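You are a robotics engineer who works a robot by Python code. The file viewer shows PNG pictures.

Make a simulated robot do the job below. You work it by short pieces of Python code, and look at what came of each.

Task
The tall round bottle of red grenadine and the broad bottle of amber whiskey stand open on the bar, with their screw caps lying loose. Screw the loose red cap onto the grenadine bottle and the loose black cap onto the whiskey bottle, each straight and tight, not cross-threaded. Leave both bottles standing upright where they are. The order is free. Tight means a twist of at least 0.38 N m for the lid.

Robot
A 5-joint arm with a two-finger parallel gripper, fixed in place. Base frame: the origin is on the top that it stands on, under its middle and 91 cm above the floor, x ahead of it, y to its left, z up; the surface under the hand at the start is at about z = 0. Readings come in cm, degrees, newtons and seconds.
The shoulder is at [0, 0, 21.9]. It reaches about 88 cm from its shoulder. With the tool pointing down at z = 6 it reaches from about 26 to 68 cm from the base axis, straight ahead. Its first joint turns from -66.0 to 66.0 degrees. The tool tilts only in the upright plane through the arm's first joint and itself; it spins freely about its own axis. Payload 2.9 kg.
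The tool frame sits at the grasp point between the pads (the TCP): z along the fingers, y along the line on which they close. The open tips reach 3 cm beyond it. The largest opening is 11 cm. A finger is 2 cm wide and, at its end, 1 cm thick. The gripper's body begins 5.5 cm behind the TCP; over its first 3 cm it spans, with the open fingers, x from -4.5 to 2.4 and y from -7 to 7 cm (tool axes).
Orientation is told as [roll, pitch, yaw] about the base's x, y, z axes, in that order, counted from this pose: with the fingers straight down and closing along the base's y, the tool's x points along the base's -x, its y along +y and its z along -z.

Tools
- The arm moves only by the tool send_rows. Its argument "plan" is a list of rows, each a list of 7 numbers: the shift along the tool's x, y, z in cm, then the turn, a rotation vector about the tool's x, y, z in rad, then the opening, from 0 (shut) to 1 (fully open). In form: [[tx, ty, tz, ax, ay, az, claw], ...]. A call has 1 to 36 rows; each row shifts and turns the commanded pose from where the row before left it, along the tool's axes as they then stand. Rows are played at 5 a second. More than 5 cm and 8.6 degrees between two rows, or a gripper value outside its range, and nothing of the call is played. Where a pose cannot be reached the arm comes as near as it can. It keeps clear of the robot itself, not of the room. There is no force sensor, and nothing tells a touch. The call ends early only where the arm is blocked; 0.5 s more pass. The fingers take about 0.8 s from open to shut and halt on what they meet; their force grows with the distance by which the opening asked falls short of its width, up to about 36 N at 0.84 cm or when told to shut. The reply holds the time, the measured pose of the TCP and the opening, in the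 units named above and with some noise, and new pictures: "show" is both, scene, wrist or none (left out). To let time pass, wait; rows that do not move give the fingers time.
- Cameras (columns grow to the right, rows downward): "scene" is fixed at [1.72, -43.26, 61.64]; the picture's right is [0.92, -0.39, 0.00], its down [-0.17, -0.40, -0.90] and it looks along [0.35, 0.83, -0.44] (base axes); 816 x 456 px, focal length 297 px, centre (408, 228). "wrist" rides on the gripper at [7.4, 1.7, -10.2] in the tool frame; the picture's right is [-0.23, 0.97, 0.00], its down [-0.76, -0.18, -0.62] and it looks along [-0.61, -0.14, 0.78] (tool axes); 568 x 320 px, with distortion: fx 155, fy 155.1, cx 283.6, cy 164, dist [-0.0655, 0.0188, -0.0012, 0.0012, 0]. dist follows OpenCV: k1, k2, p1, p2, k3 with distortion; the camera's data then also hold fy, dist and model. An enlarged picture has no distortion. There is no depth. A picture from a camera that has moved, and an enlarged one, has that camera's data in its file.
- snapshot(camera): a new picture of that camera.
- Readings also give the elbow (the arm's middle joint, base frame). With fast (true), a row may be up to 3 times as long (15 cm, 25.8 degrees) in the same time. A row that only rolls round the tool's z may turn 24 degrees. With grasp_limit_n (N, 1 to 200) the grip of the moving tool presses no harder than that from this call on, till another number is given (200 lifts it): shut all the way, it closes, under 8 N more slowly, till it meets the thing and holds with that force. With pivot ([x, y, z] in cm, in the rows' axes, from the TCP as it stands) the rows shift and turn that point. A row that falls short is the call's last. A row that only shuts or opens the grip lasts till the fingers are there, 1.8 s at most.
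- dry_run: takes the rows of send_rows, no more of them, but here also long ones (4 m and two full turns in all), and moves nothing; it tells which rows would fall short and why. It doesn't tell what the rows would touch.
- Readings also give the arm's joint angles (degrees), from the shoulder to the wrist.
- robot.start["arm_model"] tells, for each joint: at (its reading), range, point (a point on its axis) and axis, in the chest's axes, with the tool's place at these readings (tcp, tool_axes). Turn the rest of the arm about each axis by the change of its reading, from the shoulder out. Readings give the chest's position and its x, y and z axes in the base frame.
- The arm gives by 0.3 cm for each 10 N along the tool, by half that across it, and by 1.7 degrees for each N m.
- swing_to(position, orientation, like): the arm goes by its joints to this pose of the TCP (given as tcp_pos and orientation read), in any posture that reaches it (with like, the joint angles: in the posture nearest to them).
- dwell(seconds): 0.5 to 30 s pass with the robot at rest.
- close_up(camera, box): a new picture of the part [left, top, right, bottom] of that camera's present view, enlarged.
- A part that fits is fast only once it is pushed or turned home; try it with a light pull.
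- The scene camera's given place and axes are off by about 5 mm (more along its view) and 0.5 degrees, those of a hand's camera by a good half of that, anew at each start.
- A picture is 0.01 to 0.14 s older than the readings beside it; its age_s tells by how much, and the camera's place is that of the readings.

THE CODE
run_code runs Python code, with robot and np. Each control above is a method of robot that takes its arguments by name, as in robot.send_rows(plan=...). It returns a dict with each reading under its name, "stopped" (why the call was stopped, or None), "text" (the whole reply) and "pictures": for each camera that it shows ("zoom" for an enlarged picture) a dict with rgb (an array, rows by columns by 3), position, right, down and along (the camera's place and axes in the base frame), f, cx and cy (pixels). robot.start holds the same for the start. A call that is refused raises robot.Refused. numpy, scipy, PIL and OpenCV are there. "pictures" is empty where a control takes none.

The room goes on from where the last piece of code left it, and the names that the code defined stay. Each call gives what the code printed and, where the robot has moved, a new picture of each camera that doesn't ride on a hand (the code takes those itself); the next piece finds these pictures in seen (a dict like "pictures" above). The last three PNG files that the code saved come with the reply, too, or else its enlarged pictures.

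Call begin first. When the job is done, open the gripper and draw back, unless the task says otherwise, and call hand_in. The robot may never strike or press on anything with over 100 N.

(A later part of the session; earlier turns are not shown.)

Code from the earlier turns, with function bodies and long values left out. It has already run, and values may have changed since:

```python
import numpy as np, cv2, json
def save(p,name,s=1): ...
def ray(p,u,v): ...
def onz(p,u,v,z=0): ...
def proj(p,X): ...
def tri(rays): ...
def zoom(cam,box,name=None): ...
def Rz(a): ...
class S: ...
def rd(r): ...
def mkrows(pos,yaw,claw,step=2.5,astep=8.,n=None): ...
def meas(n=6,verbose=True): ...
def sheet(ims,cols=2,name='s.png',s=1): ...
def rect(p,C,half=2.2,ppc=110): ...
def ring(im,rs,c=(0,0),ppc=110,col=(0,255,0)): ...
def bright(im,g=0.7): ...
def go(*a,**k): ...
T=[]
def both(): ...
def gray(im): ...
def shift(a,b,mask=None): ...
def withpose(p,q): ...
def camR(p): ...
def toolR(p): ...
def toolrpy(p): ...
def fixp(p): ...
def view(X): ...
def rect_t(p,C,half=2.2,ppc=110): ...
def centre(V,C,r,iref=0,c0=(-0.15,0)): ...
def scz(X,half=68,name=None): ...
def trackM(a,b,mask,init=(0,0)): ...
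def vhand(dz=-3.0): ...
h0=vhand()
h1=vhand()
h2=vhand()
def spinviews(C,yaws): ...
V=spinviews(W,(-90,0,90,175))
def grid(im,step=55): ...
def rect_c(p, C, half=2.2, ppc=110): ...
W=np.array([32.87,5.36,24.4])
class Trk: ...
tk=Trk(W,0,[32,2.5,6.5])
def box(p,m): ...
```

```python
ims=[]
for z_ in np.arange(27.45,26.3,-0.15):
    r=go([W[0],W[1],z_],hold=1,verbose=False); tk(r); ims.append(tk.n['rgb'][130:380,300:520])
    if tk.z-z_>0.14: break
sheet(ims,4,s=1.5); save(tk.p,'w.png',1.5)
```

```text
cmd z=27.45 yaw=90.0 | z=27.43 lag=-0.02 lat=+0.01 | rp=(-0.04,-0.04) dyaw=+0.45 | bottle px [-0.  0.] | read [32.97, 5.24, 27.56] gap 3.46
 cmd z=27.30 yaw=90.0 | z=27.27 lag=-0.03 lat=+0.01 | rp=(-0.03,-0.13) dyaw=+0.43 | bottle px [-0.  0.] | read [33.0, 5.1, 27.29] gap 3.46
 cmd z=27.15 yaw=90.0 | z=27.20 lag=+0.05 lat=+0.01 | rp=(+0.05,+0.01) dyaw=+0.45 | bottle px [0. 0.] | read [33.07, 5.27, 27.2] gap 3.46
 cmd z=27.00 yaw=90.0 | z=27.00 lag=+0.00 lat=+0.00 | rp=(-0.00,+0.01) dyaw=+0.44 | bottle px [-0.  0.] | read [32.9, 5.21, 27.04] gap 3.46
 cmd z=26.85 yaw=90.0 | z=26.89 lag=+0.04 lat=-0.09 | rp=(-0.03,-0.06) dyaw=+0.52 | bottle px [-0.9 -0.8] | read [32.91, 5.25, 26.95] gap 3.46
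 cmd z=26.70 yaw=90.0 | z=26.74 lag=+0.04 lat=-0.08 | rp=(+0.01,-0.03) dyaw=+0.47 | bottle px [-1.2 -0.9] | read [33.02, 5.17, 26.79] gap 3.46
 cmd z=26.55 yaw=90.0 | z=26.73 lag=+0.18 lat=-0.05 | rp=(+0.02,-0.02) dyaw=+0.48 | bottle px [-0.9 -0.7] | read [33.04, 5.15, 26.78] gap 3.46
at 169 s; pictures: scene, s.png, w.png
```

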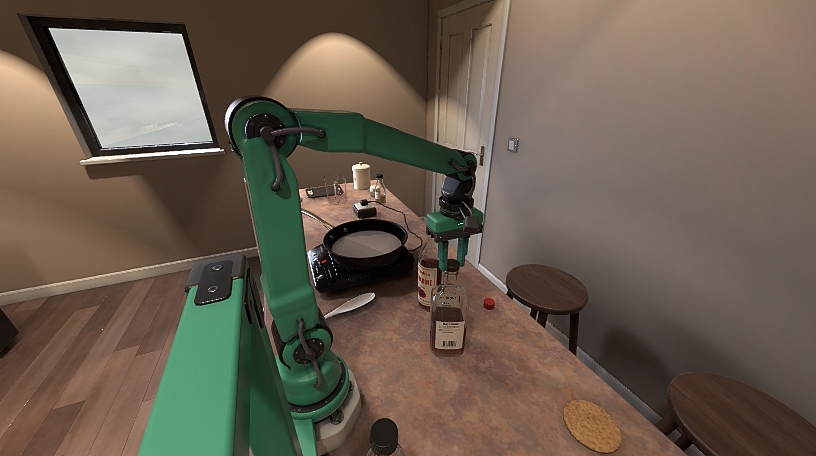

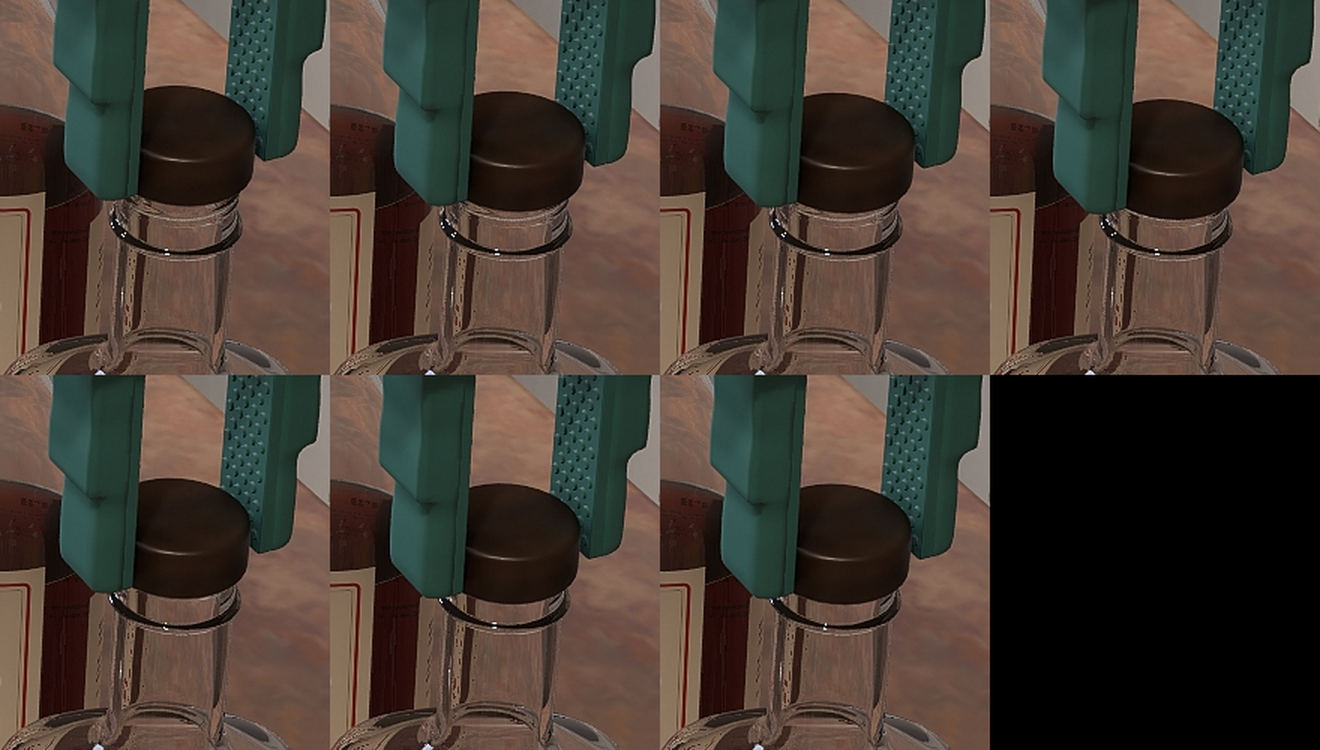

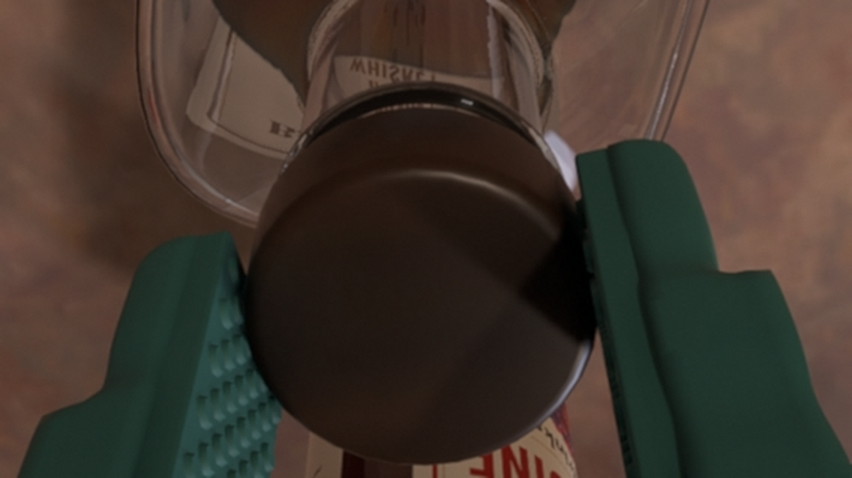

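```python
W[:2]+=np.array([0.92,-0.39])*0.04
ims=[]
for yaw in (110,140,172):
    r=go([W[0],W[1],26.6],yaw=yaw,astep=8,hold=1,verbose=False); tk(r); ims.append(tk.n['rgb'][130:380,300:520])
for yaw,z_ in ((150,26.55),(120,26.5),(90,26.47),(60,26.44),(30,26.41)):
    r=go([W[0],W[1],z_],yaw=yaw,astep=8,hold=1,verbose=False); tk(r); ims.append(tk.n['rgb'][130:380,300:520])
    if np.abs(tk.db).max()>5: break
sheet(ims,4,s=1.5); save(tk.b,'z.png')
```

```text
cmd z=26.60 yaw=110.0 | z=26.74 lag=+0.14 lat=-0.01 | rp=(+0.04,-0.06) dyaw=-0.04 | bottle px [33.5  3.8] | read [33.07, 5.16, 26.79] gap 3.46
 cmd z=26.60 yaw=140.0 | z=26.72 lag=+0.12 lat=+0.05 | rp=(+0.08,-0.01) dyaw=+0.16 | bottle px [45.8 -8.4] | read [32.95, 5.11, 26.83] gap 3.46
 cmd z=26.60 yaw=172.0 | z=26.72 lag=+0.12 lat=+0.06 | rp=(+0.03,+0.03) dyaw=+0.11 | bottle px [nan nan] | read [32.96, 5.11, 26.83] gap 3.46
 cmd z=26.55 yaw=150.0 | z=26.69 lag=+0.14 lat=-0.02 | rp=(-0.08,+0.03) dyaw=+0.55 | bottle px [17.9 -5.7] | read [32.93, 5.13, 26.81] gap 3.46
at 177 s; pictures: scene, s.png, z.png
```

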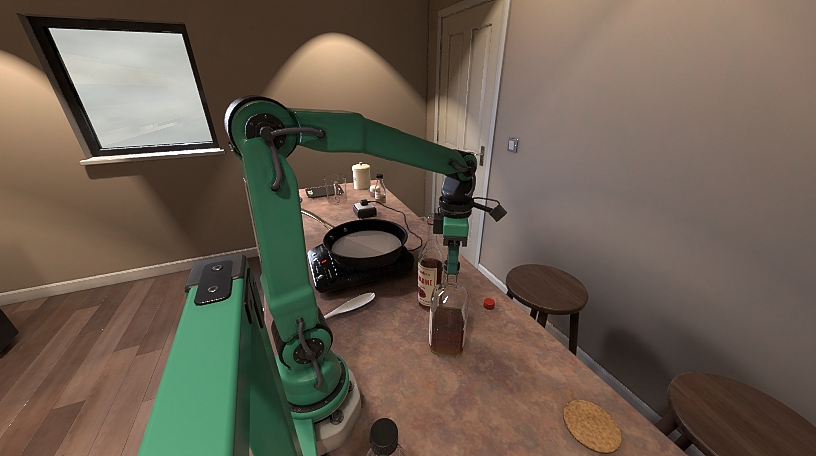

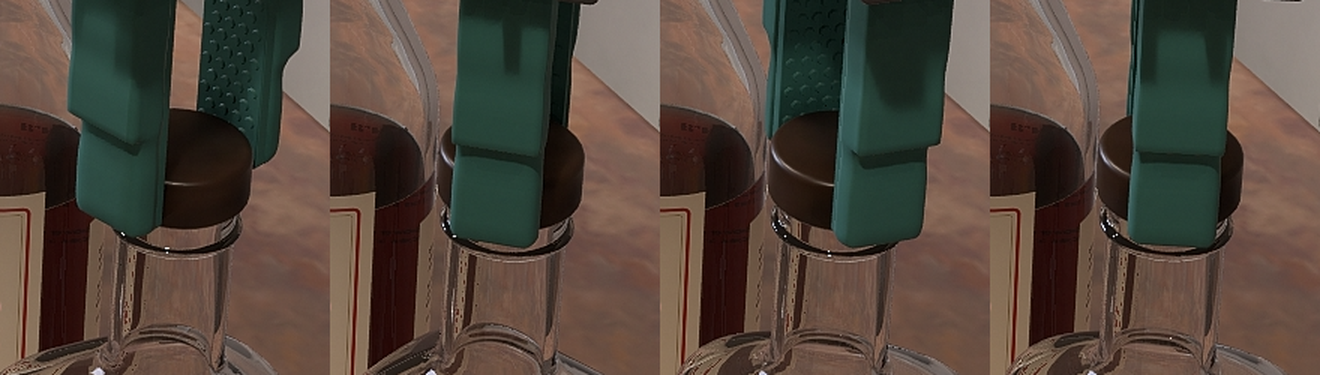

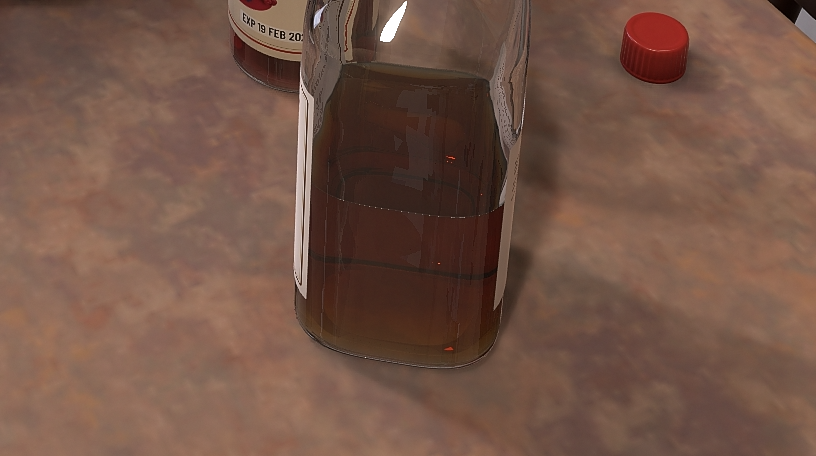

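```python
B_ORIG=tk.b0
def rebase_b(tk,x0,x1,y0,y1):
    tk.b0=scz(tk.label); tk.lb=np.zeros(2); tk.mb=np.zeros((456,816),np.uint8); tk.mb[y0:y1,x0:x1]=255
rebase_b(tk,420,470,140,230)
ims=[]
lag=0.15
for yaw in (120,90,60,30,0,-30):
    r=go([W[0],W[1],tk.z-0.03-lag],yaw=yaw,astep=8,hold=1,verbose=False); tk(r); ims.append(np.hstack([tk.n['rgb'][30:400,300:520],tk.b['rgb'][20:390,270:550]]))
    if not np.abs(tk.db).max()<4: break
sheet(ims,3)
```

```text
cmd z=26.51 yaw=120.0 | z=26.66 lag=+0.14 lat=+0.04 | rp=(-0.00,+0.05) dyaw=+0.62 | bottle px [0.4 0.2] | read [32.96, 5.1, 26.76] gap 3.46
 cmd z=26.48 yaw=90.0 | z=26.62 lag=+0.15 lat=+0.04 | rp=(-0.00,-0.02) dyaw=+0.74 | bottle px [0.4 0.2] | read [32.96, 5.1, 26.73] gap 3.46
 cmd z=26.44 yaw=60.0 | z=26.59 lag=+0.15 lat=+0.05 | rp=(+0.01,-0.02) dyaw=+0.74 | bottle px [0.4 0.2] | read [33.04, 5.15, 26.71] gap 3.46
 cmd z=26.41 yaw=30.0 | z=26.55 lag=+0.15 lat=+0.05 | rp=(+0.04,-0.09) dyaw=+0.70 | bottle px [0.5 0.2] | read [33.04, 5.16, 26.68] gap 3.46
 cmd z=26.37 yaw=0.0 | z=26.52 lag=+0.15 lat=+0.05 | rp=(+0.01,+0.01) dyaw=+0.82 | bottle px [0.4 0.2] | read [33.03, 5.02, 26.7] gap 3.46
 cmd z=26.34 yaw=-30.0 | z=26.48 lag=+0.14 lat=+0.04 | rp=(+0.04,+0.01) dyaw=+0.63 | bottle px [0.5 0.1] | read [33.01, 4.99, 26.67] gap 3.46
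at 188 s; pictures: scene, s.png
```

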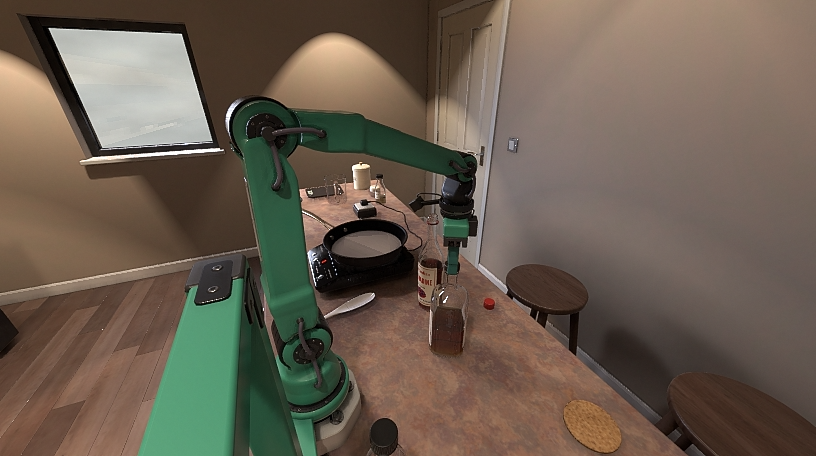

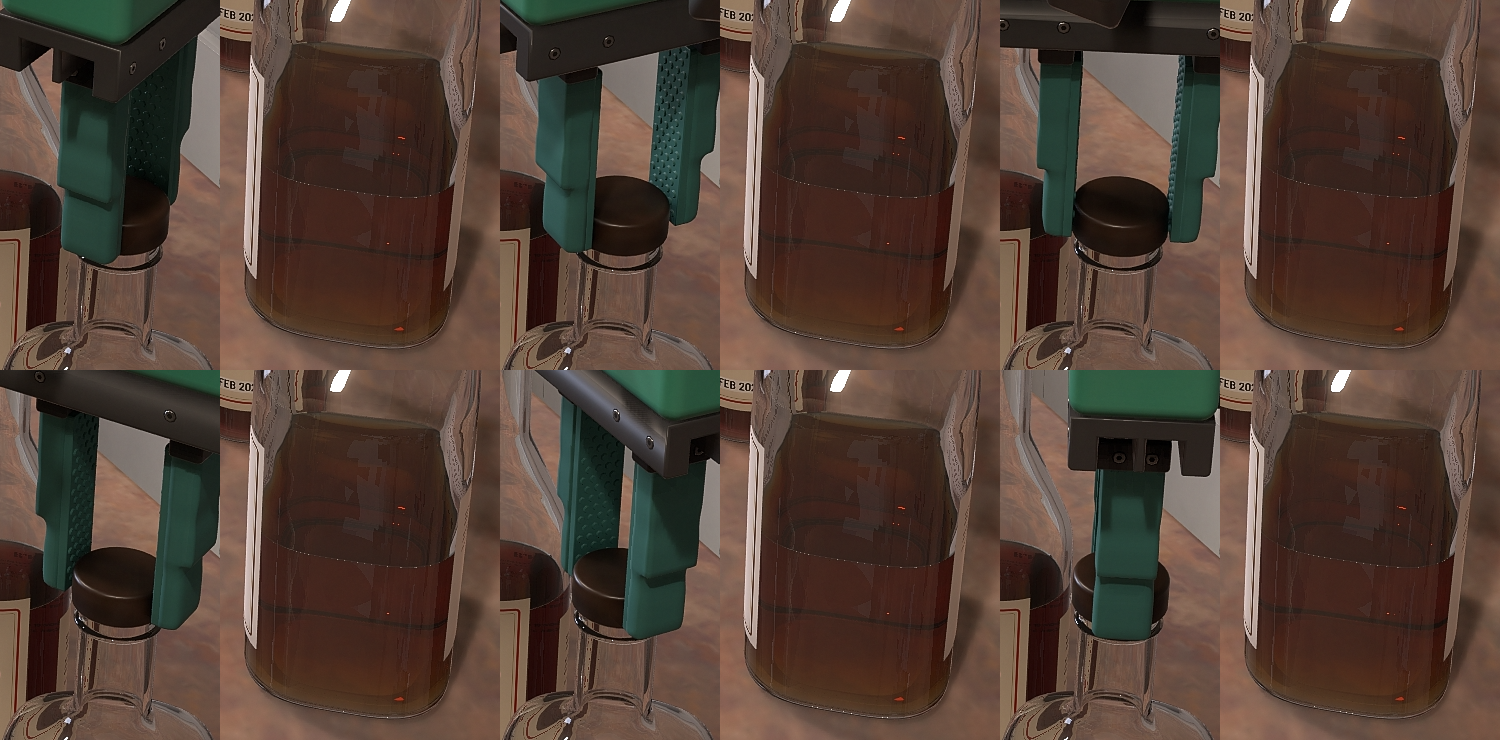

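```python
ims=[]
for yaw in range(-45,-151,-15):
    r=go([W[0],W[1],tk.z-0.018-lag],yaw=yaw,astep=5,hold=1,verbose=False); tk(r); ims.append(np.hstack([tk.n['rgb'][30:400,300:520],tk.b['rgb'][20:390,270:550]]))
    if not np.abs(tk.db).max()<3: break
sheet(ims[-6:],3)
```

```text
cmd z=26.31 yaw=-45.0 | z=26.47 lag=+0.16 lat=+0.06 | rp=(+0.13,-0.05) dyaw=+0.64 | bottle px [0.6 0.3] | read [33.03, 5.03, 26.65] gap 3.46
 cmd z=26.31 yaw=-60.0 | z=26.46 lag=+0.16 lat=+0.06 | rp=(+0.00,-0.09) dyaw=+0.76 | bottle px [0.7 0.3] | read [33.1, 5.05, 26.54] gap 3.46
 cmd z=26.29 yaw=-75.0 | z=26.46 lag=+0.17 lat=+0.08 | rp=(-0.09,-0.05) dyaw=+0.68 | bottle px [0.8 0.2] | read [33.12, 5.09, 26.53] gap 3.46
 cmd z=26.30 yaw=-90.0 | z=26.44 lag=+0.15 lat=+0.04 | rp=(-0.07,-0.05) dyaw=+0.85 | bottle px [11.5  1.7] | read [33.1, 5.1, 26.51] gap 3.46
at 195 s; pictures: scene, s.png
```

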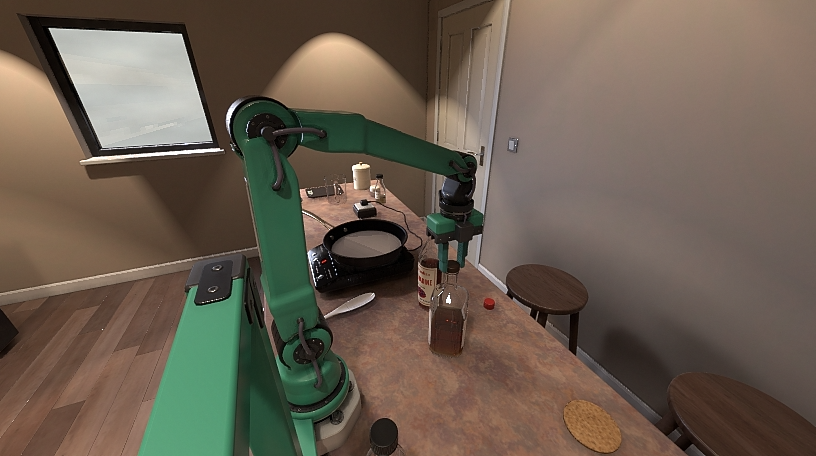

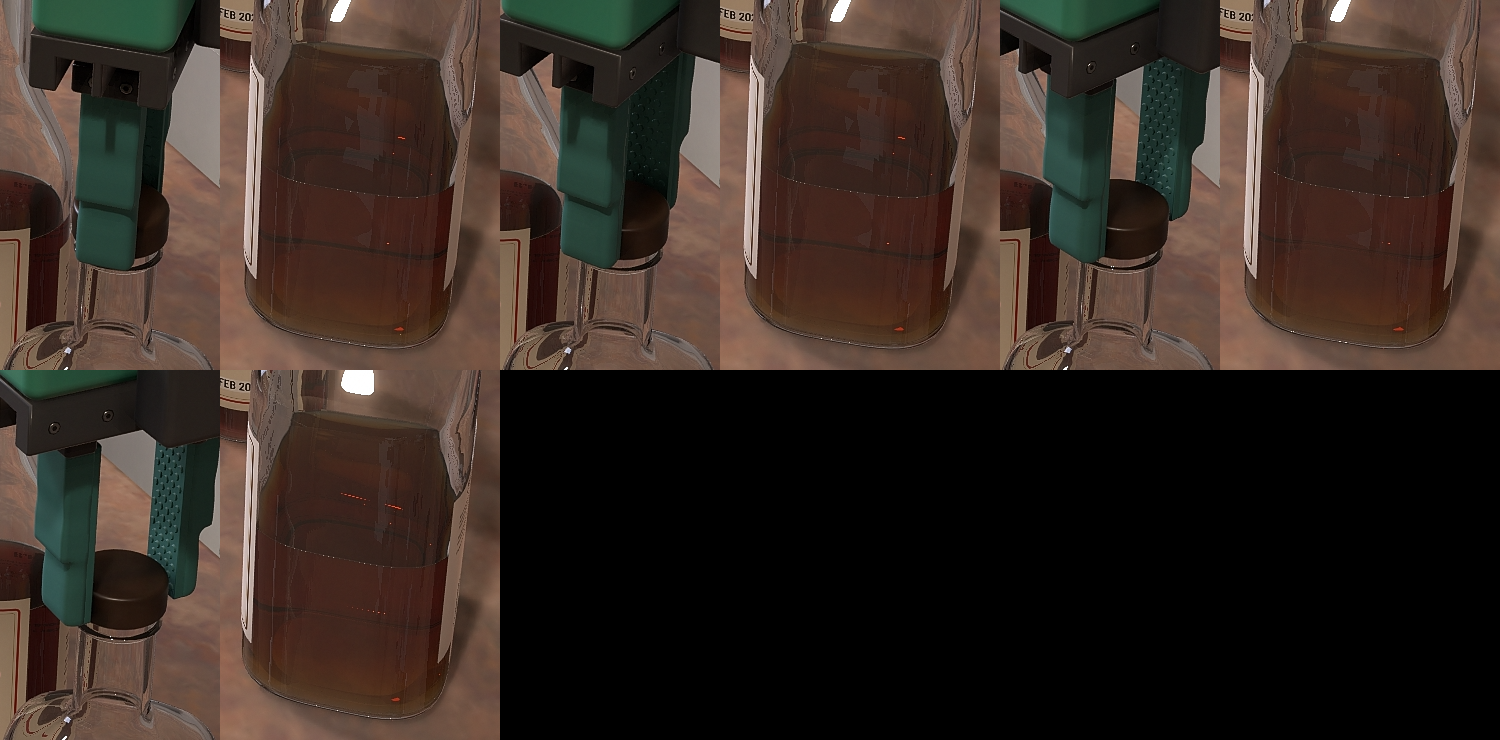

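```python
def wide(tk):
    robot.dwell(seconds=0.5)
    z=zoom('wrist',[284-95,30,284+95,137]); z['cmd']=(S.pos.copy(),S.yaw); return z
rebase_b(tk,330,480,300,368)
wa=wide(tk)
zs=26.44
for lag in (0.4,0.65):
    r=go([W[0],W[1],zs-lag],hold=1,verbose=False); tk(r)
wb=wide(tk)
sheet([wa,wb,tk.p,tk.n['rgb'][60:379,150:718]])
```

```text
cmd z=26.04 yaw=-90.0 | z=26.44 lag=+0.40 lat=+0.04 | rp=(-0.08,-0.05) dyaw=+0.82 | bottle px [ 0. -0.] | read [33.1, 5.1, 26.51] gap 3.46
 cmd z=25.79 yaw=-90.0 | z=26.44 lag=+0.65 lat=+0.04 | rp=(-0.02,-0.05) dyaw=+0.76 | bottle px [-0.1 -0. ] | read [33.1, 5.09, 26.51] gap 3.46
at 198 s; pictures: scene, s.png
```

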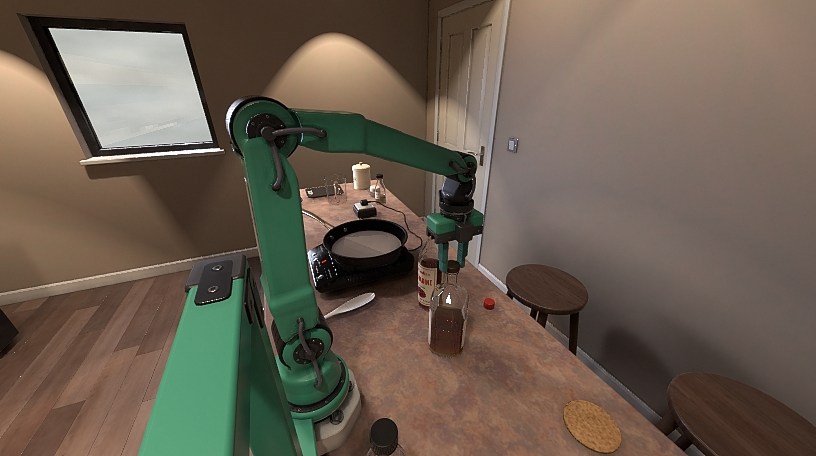

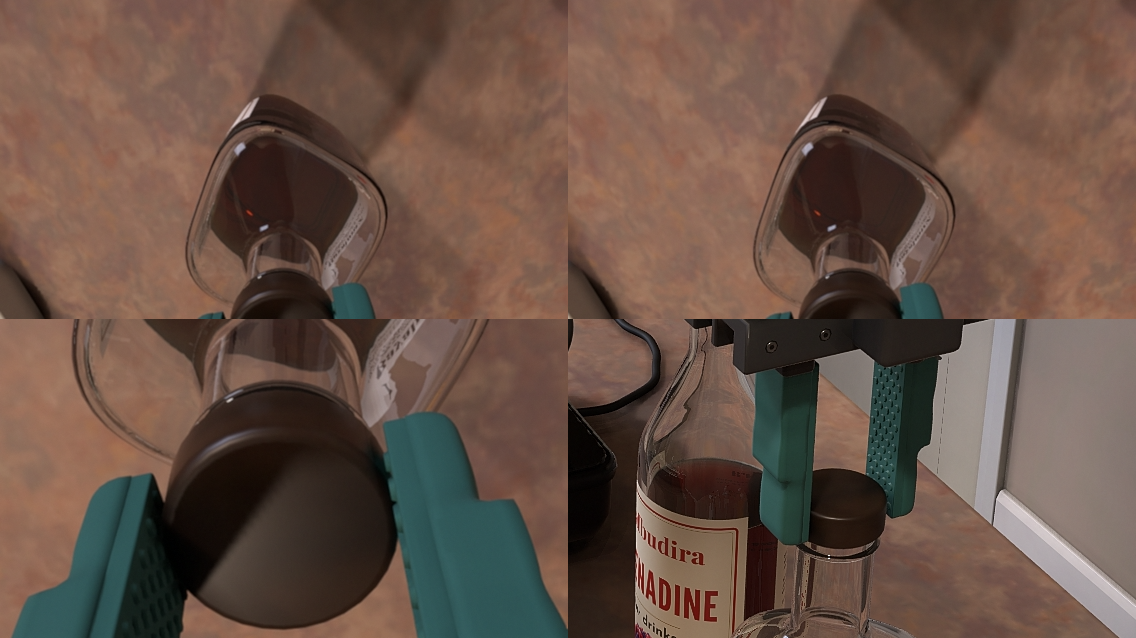

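```python
r=go([W[0],W[1],zs-0.95],hold=1,verbose=False); tk(r)
ims=[]
for yaw in range(-93,-124,-3):
    r=go(yaw=yaw,astep=1.5,hold=1,verbose=False); tk(r); ims.append(wide(tk))
    if not np.abs(tk.db).max()<2 or tk.dyaw>1.6: break
sheet([wb]+ims[-3:]); save(tk.b,'z.png')
```

```text
cmd z=25.49 yaw=-90.0 | z=26.43 lag=+0.94 lat=+0.05 | rp=(-0.05,-0.05) dyaw=+0.70 | bottle px [ 0.1 -0.1] | read [33.11, 5.1, 26.51] gap 3.46
 cmd z=25.49 yaw=-93.0 | z=26.42 lag=+0.93 lat=+0.03 | rp=(+0.21,+0.05) dyaw=+1.11 | bottle px [ 0.1 -0.1] | read [33.11, 5.09, 26.5] gap 3.46
 cmd z=25.49 yaw=-96.0 | z=26.43 lag=+0.94 lat=+0.04 | rp=(+0.15,-0.02) dyaw=+1.11 | bottle px [ 0.2 -0.9] | read [33.12, 5.09, 26.5] gap 3.46
 cmd z=25.49 yaw=-99.0 | z=26.42 lag=+0.93 lat=+0.03 | rp=(+0.20,+0.06) dyaw=+1.18 | bottle px [ 0.9 -0.6] | read [33.15, 5.09, 26.5] gap 3.46
 cmd z=25.49 yaw=-102.0 | z=26.41 lag=+0.92 lat=+0.04 | rp=(+0.22,+0.10) dyaw=+1.35 | bottle px [0.8 0.3] | read [33.14, 5.07, 26.49] gap 3.46
 cmd z=25.49 yaw=-105.0 | z=26.41 lag=+0.92 lat=+0.04 | rp=(+0.12,+0.02) dyaw=+1.40 | bottle px [-0.2  0.3] | read [33.13, 5.08, 26.49] gap 3.46
 cmd z=25.49 yaw=-108.0 | z=26.42 lag=+0.93 lat=+0.05 | rp=(+0.09,+0.00) dyaw=+1.11 | bottle px [-1.5 -0.7] | read [33.15, 5.11, 26.5] gap 3.46
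 cmd z=25.49 yaw=-111.0 | z=26.41 lag=+0.92 lat=+0.04 | rp=(+0.20,+0.00) dyaw=+1.36 | bottle px [-1.4 -0.6] | read [33.15, 5.11, 26.5] gap 3.46
 cmd z=25.49 yaw=-114.0 | z=26.40 lag=+0.91 lat=+0.04 | rp=(+0.23,+0.06) dyaw=+1.52 | bottle px [-9.8  0.4] | read [33.13, 5.07, 26.49] gap 3.46
at 214 s; pictures: scene, s.png, z.png
```

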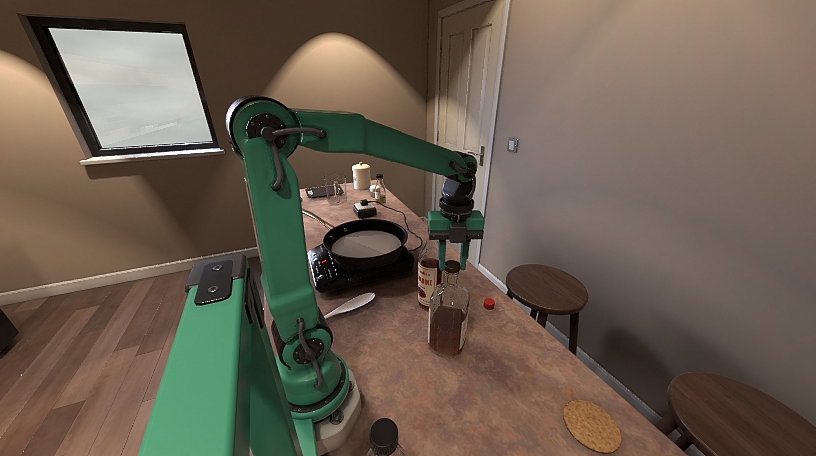

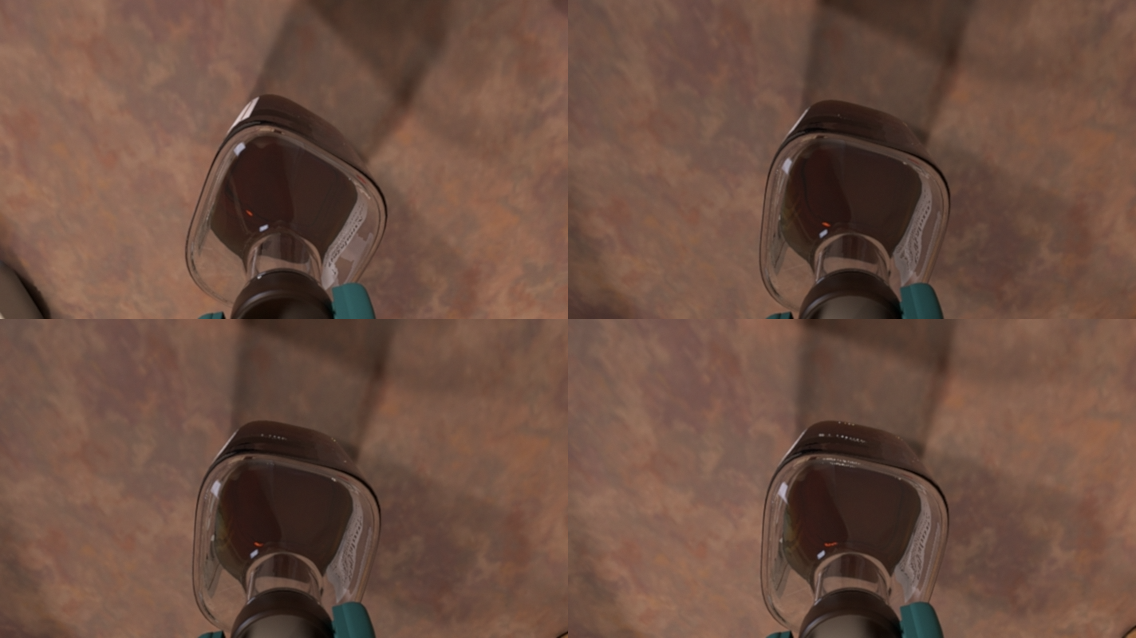

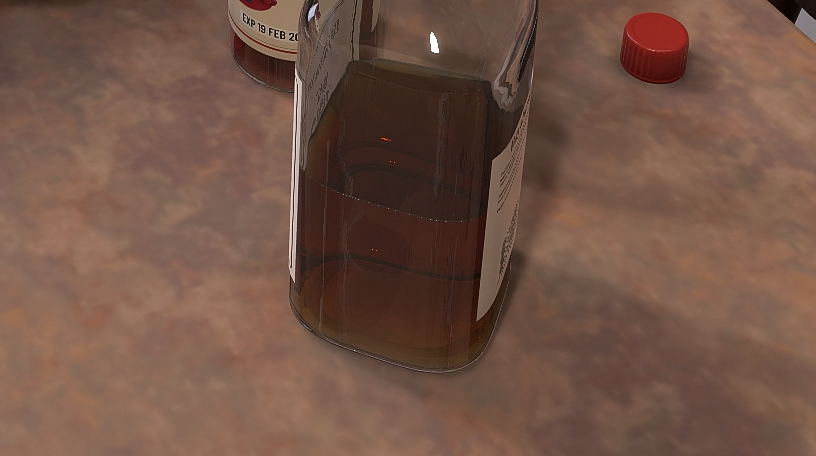

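```python
wc=wide(tk)
for i in range(2): tk()
for z_ in (25.9,26.2,26.4):
    r=go([W[0],W[1],z_],hold=1,verbose=False); tk(r)
r=go(claw=0.5,hold=2,verbose=False); tk(r)
wd=wide(tk)
for yaw in (-117,-120,-123,-120,-117,-114,-111):
    r=go(yaw=yaw,astep=1.5,hold=1,verbose=False); tk(r)
sheet([wc,wd,tk.p,tk.n['rgb'][60:379,150:718]])
```

```text
cmd z=25.49 yaw=-114.0 | z=26.40 lag=+0.91 lat=+0.05 | rp=(+0.24,+0.07) dyaw=+1.46 | bottle px [-10.5   6.4]
 cmd z=25.49 yaw=-114.0 | z=26.40 lag=+0.91 lat=+0.05 | rp=(+0.24,+0.07) dyaw=+1.44 | bottle px [-10.7   6.1]
 cmd z=25.90 yaw=-114.0 | z=26.40 lag=+0.50 lat=+0.05 | rp=(+0.16,+0.07) dyaw=+1.00 | bottle px [-10.8   6.6] | read [32.89, 5.08, 26.51] gap 3.46
 cmd z=26.20 yaw=-114.0 | z=26.40 lag=+0.20 lat=+0.03 | rp=(+0.15,+0.07) dyaw=+0.94 | bottle px [-11.3   7.5] | read [32.87, 5.09, 26.51] gap 3.46
 cmd z=26.40 yaw=-114.0 | z=26.40 lag=+0.00 lat=-0.03 | rp=(+0.29,+0.12) dyaw=+0.90 | bottle px [-11.6   7.4] | read [33.0, 5.14, 26.55] gap 3.46
 cmd z=26.40 yaw=-114.0 | z=26.32 lag=-0.08 lat=-0.08 | rp=(+0.27,+0.10) dyaw=+0.27 | bottle px [-11.5   8.3] | read [32.87, 5.26, 26.5] gap 5.44
 cmd z=26.40 yaw=-117.0 | z=26.34 lag=-0.06 lat=+0.02 | rp=(+0.25,+0.14) dyaw=+0.45 | bottle px [-11.5   8.3] | read [32.98, 5.22, 26.44] gap 5.44
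 cmd z=26.40 yaw=-120.0 | z=26.34 lag=-0.06 lat=+0.03 | rp=(+0.23,+0.14) dyaw=+0.41 | bottle px [-11.5   8.3] | read [32.98, 5.22, 26.44] gap 5.44
 cmd z=26.40 yaw=-123.0 | z=26.35 lag=-0.05 lat=+0.03 | rp=(+0.17,+0.14) dyaw=+0.49 | bottle px [-11.5   8.3] | read [33.07, 5.23, 26.46] gap 5.44
 cmd z=26.40 yaw=-120.0 | z=26.34 lag=-0.06 lat=+0.02 | rp=(+0.21,+0.11) dyaw=+0.05 | bottle px [-11.5   8.3] | read [33.05, 5.18, 26.46] gap 5.44
 cmd z=26.40 yaw=-117.0 | z=26.33 lag=-0.07 lat=+0.03 | rp=(+0.32,+0.07) dyaw=+0.24 | bottle px [-11.6   8.3] | read [33.06, 5.09, 26.33] gap 5.44
 cmd z=26.40 yaw=-114.0 | z=26.33 lag=-0.07 lat=+0.03 | rp=(+0.23,+0.05) dyaw=+0.18 | bottle px [-11.5   8.3] | read [33.06, 5.09, 26.32] gap 5.44
 cmd z=26.40 yaw=-111.0 | z=26.34 lag=-0.06 lat=-0.10 | rp=(+0.23,+0.09) dyaw=+0.17 | bottle px [-11.6   8.3] | read [32.92, 5.12, 26.32] gap 5.44
at 230 s; pictures: scene, s.png
```

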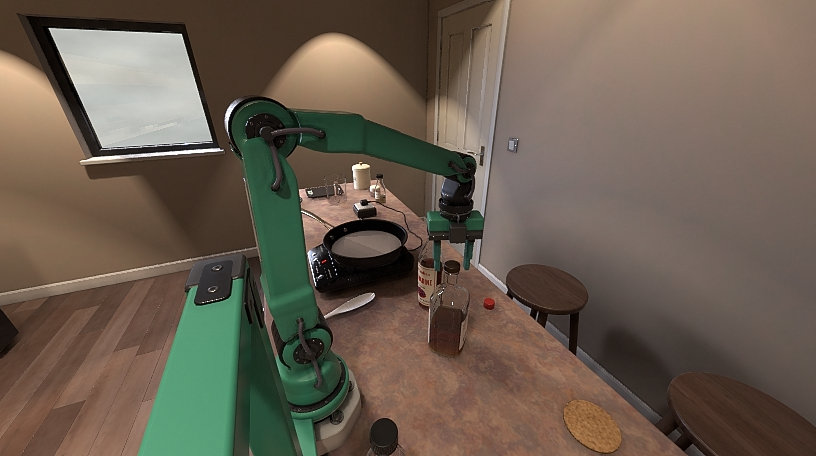

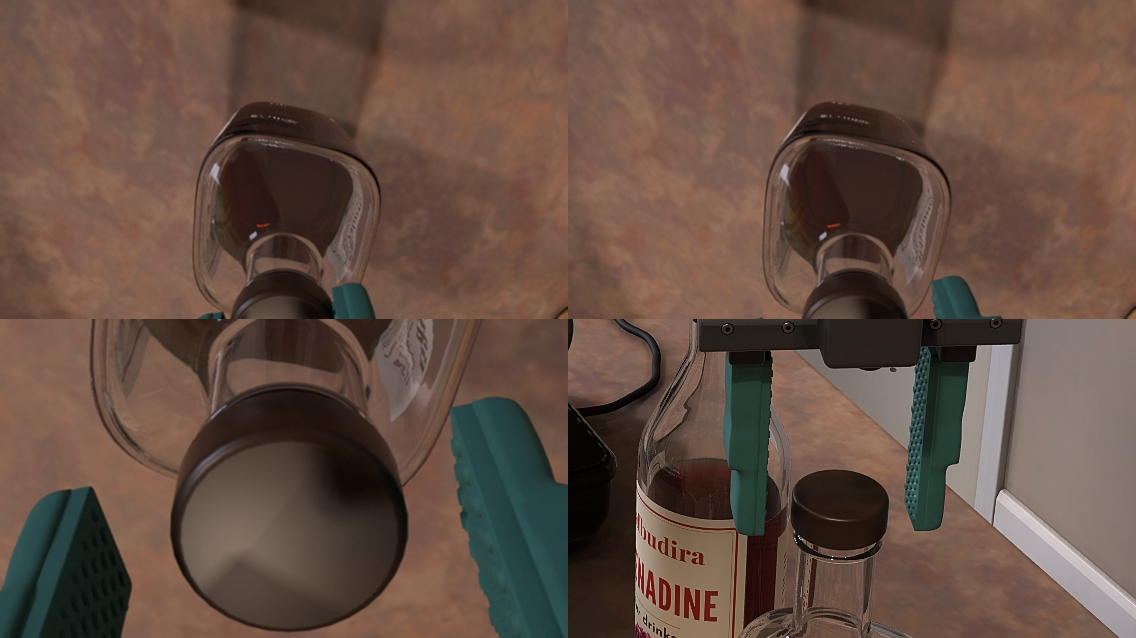

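```python
def rectd(p,C,half=7,ppc=40):
    n=int(2*half*ppc); g=(np.arange(n)-(n-1)/2)/ppc
    xx,yy=np.meshgrid(g,-g)
    uv=proj(p,np.stack([C[0]+xx.ravel(),C[1]+yy.ravel(),np.full(n*n,C[2])],1))-0.5
    return cv2.remap(p['rgb'],uv[:,0].reshape(n,n).astype('f4'),uv[:,1].reshape(n,n).astype('f4'),cv2.INTER_CUBIC)
go(yaw=0,astep=15)
we=wide(tk)
sheet([bright(rectd(T[0]['full'],[W[0],W[1],16])),bright(rectd(fixp(we),[W[0],W[1],16]))])
sheet([B_ORIG['rgb'][:,250:580],scz(tk.label)['rgb'][:,250:580]],2,'z.png',1.5)
```

```text
t=232.3 tcp=[32.95, 5.0, 26.47] ori=[0.1, -0.2, 0.2] gap=5.44 j=[-8.9, -3.9, 0.0, 115.0, 0.0, 68.7, 8.6] stop=None | cmd=[32.91  5.34 26.4 ] yaw=0.0
at 233 s; pictures: scene, s.png, z.png
```

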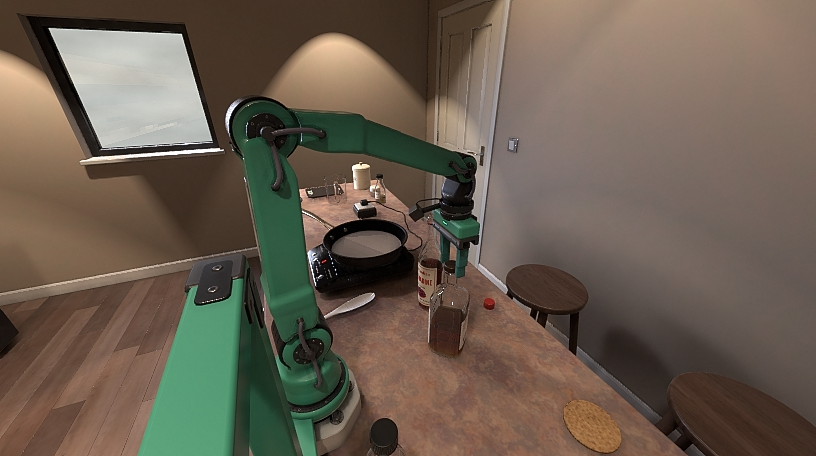

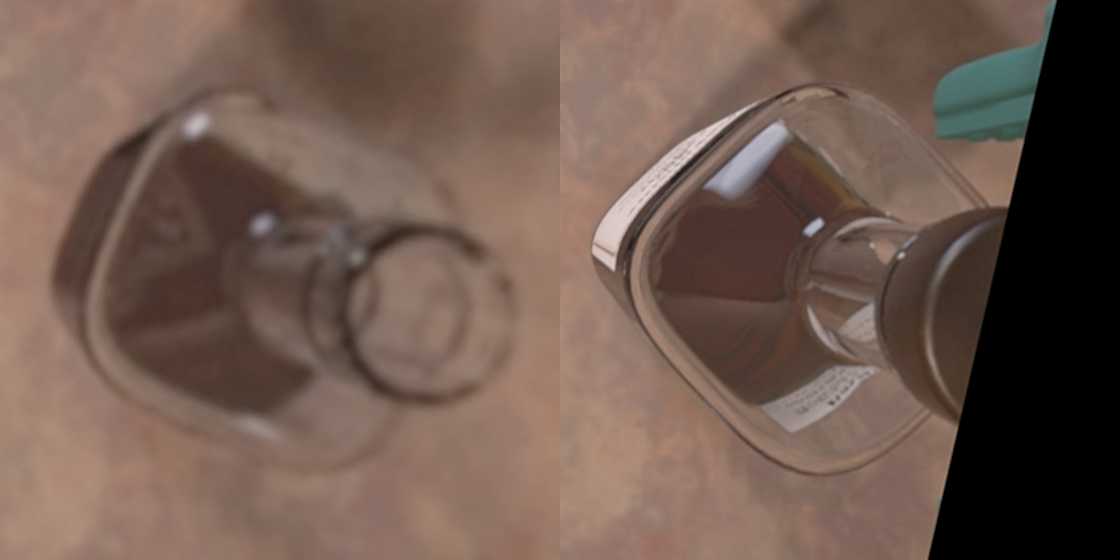

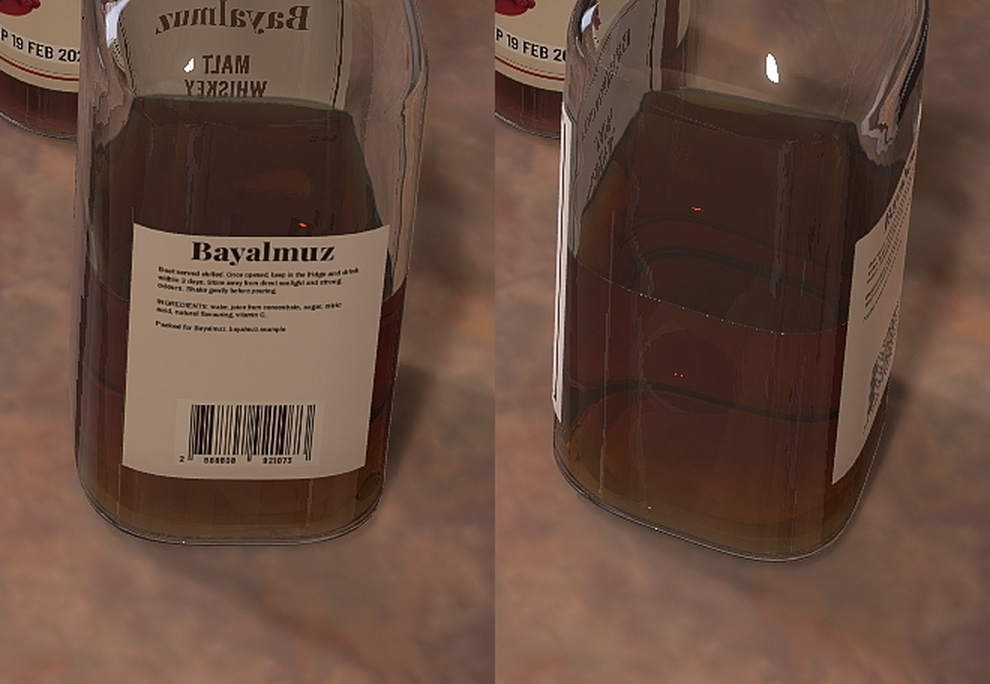

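```python
a=vhand(); go(yaw=-90,astep=15); b=vhand(); go(yaw=90,astep=15); c=vhand()
def vline(im,xs=(),ys=()):
    im=bright(im).copy()
    for x in xs: im[::3,x]=(0,255,0)
    for y in ys: im[y,::3]=(0,255,0)
    return im
sheet([vline(p['rgb'],(162,399),(41,278)) for p in (h1,a,b,c)])
```

```text
t=235.2 tcp=[32.95, 4.99, 26.45] ori=[0.1, 0.0, -89.8] gap=5.44 j=[-8.9, -3.8, 0.0, 114.9, 0.0, 68.8, 98.6] stop=None | cmd=[32.91  5.34 26.4 ] yaw=-90.0
t=238.7 tcp=[32.95, 5.02, 26.48] ori=[-0.1, 0.0, 90.1] gap=5.44 j=[-8.9, -3.8, 0.0, 114.9, 0.0, 68.9, -81.3] stop=None | cmd=[32.91  5.34 26.4 ] yaw=90.0
at 239 s; pictures: scene, s.png
```

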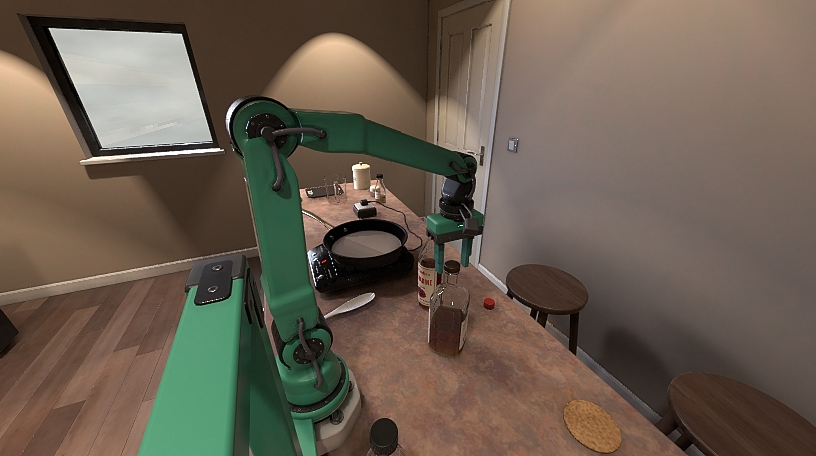

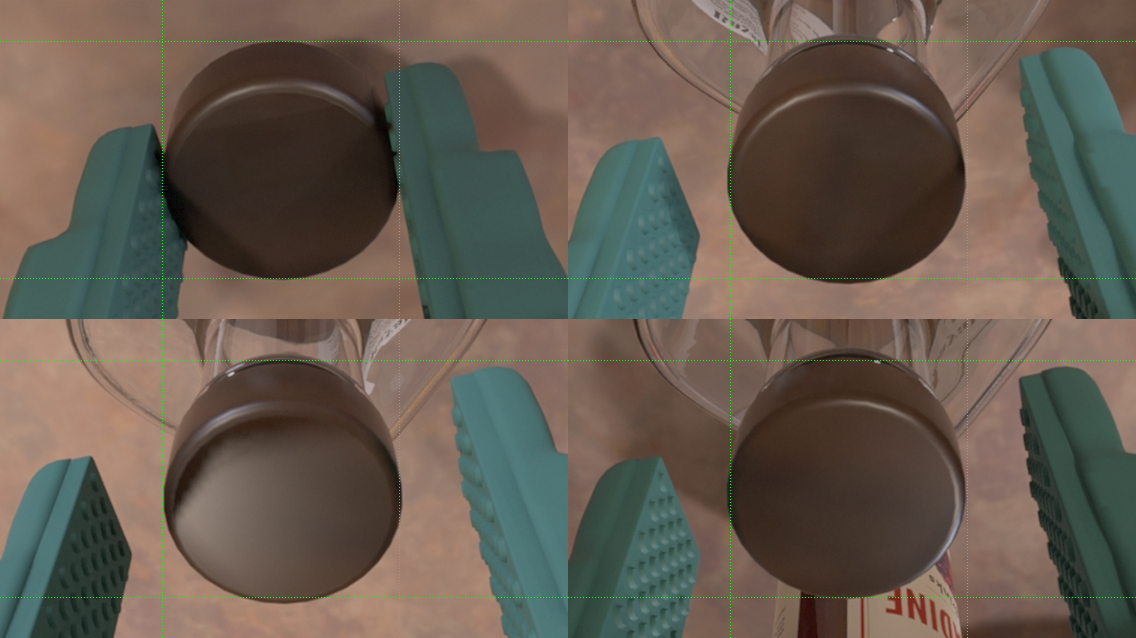

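```python
go(yaw=45,astep=15)
go(claw=0.0,hold=2,grasp_limit_n=10)
r=go(claw=0.0,hold=2,grasp_limit_n=200); tk(r)
rebase_b(tk,478,520,160,290)
r=go([W[0],W[1],26.4-1.25],step=0.3,hold=1,verbose=False); tk(r)
ims=[wide(tk)]; bs=[tk.b]
for yaw in range(42,17,-3):
    r=go(yaw=yaw,astep=1.5,hold=1,verbose=False); tk(r); ims.append(wide(tk)); bs.append(tk.b)
    if tk.dyaw>1.9 or tk.z<26.25: break
sheet([rect_t(fixp(p),[W[0],W[1],16],6.5,30) for p in ims],5); sheet([b['rgb'][:400,270:560] for b in bs],5,'z.png')
save(tk.p,'w.png')
```

```text
t=240.4 tcp=[32.95, 5.02, 26.48] ori=[-0.1, -0.1, 45.1] gap=5.44 j=[-8.9, -3.9, 0.0, 114.9, 0.0, 68.8, -36.3] stop=None | cmd=[32.91  5.34 26.4 ] yaw=45.0
t=242.7 tcp=[32.98, 5.0, 26.48] ori=[-0.1, -0.1, 45.2] gap=3.53 j=[-8.8, -3.8, 0.0, 114.9, 0.0, 68.8, -36.3] stop=None | cmd=[32.91  5.34 26.4 ] yaw=45.0
t=243.4 tcp=[32.99, 4.99, 26.47] ori=[-0.1, -0.1, 45.2] gap=3.46 j=[-8.8, -3.8, 0.0, 114.9, 0.0, 68.8, -36.3] stop=None | cmd=[32.91  5.34 26.4 ] yaw=45.0
 cmd z=26.40 yaw=45.0 | z=26.33 lag=-0.07 lat=+0.08 | rp=(-0.01,-0.09) dyaw=+0.15 | bottle px [-11.7   8.3] | read [32.99, 4.99, 26.47] gap 3.46
 cmd z=25.15 yaw=45.0 | z=26.32 lag=+1.17 lat=+0.09 | rp=(-0.03,-0.12) dyaw=+0.15 | bottle px [0.1 0.2] | read [33.0, 4.99, 26.47] gap 3.46
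 cmd z=25.15 yaw=42.0 | z=26.33 lag=+1.18 lat=+0.06 | rp=(-0.08,-0.23) dyaw=+1.08 | bottle px [-3.6  6.4] | read [33.06, 5.19, 26.52] gap 3.46
 cmd z=25.15 yaw=39.0 | z=26.33 lag=+1.18 lat=+0.05 | rp=(-0.05,-0.34) dyaw=+1.21 | bottle px [nan nan] | read [33.08, 5.2, 26.52] gap 3.46
 cmd z=25.15 yaw=36.0 | z=26.33 lag=+1.18 lat=+0.05 | rp=(-0.27,-0.52) dyaw=+0.99 | bottle px [-7.7 14.5] | read [33.11, 5.2, 26.52] gap 3.46
 cmd z=25.15 yaw=33.0 | z=26.32 lag=+1.17 lat=+0.08 | rp=(-0.26,-0.60) dyaw=+0.65 | bottle px [nan nan] | read [33.26, 5.17, 26.45] gap 3.46
 cmd z=25.15 yaw=30.0 | z=26.29 lag=+1.14 lat=-0.02 | rp=(-0.21,-0.74) dyaw=+1.04 | bottle px [nan nan] | read [33.2, 5.18, 26.42] gap 3.46
 cmd z=25.15 yaw=27.0 | z=26.29 lag=+1.14 lat=-0.03 | rp=(-0.29,-0.91) dyaw=+1.18 | bottle px [nan nan] | read [33.24, 5.23, 26.42] gap 3.46
 cmd z=25.15 yaw=24.0 | z=26.31 lag=+1.16 lat=+0.03 | rp=(-0.22,-0.66) dyaw=+1.05 | bottle px [nan nan] | read [33.18, 5.19, 26.42] gap 3.45
 cmd z=25.15 yaw=21.0 | z=26.31 lag=+1.16 lat=+0.11 | rp=(-0.14,-0.69) dyaw=+0.87 | bottle px [ 4.4 -2.5] | read [33.2, 5.17, 26.41] gap 3.45
 cmd z=25.15 yaw=18.0 | z=26.31 lag=+1.16 lat=+0.13 | rp=(-0.09,-0.70) dyaw=+0.88 | bottle px [1.1 0.4] | read [33.4, 5.08, 26.33] gap 3.45
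at 263 s; pictures: scene, s.png, z.png, w.png
```

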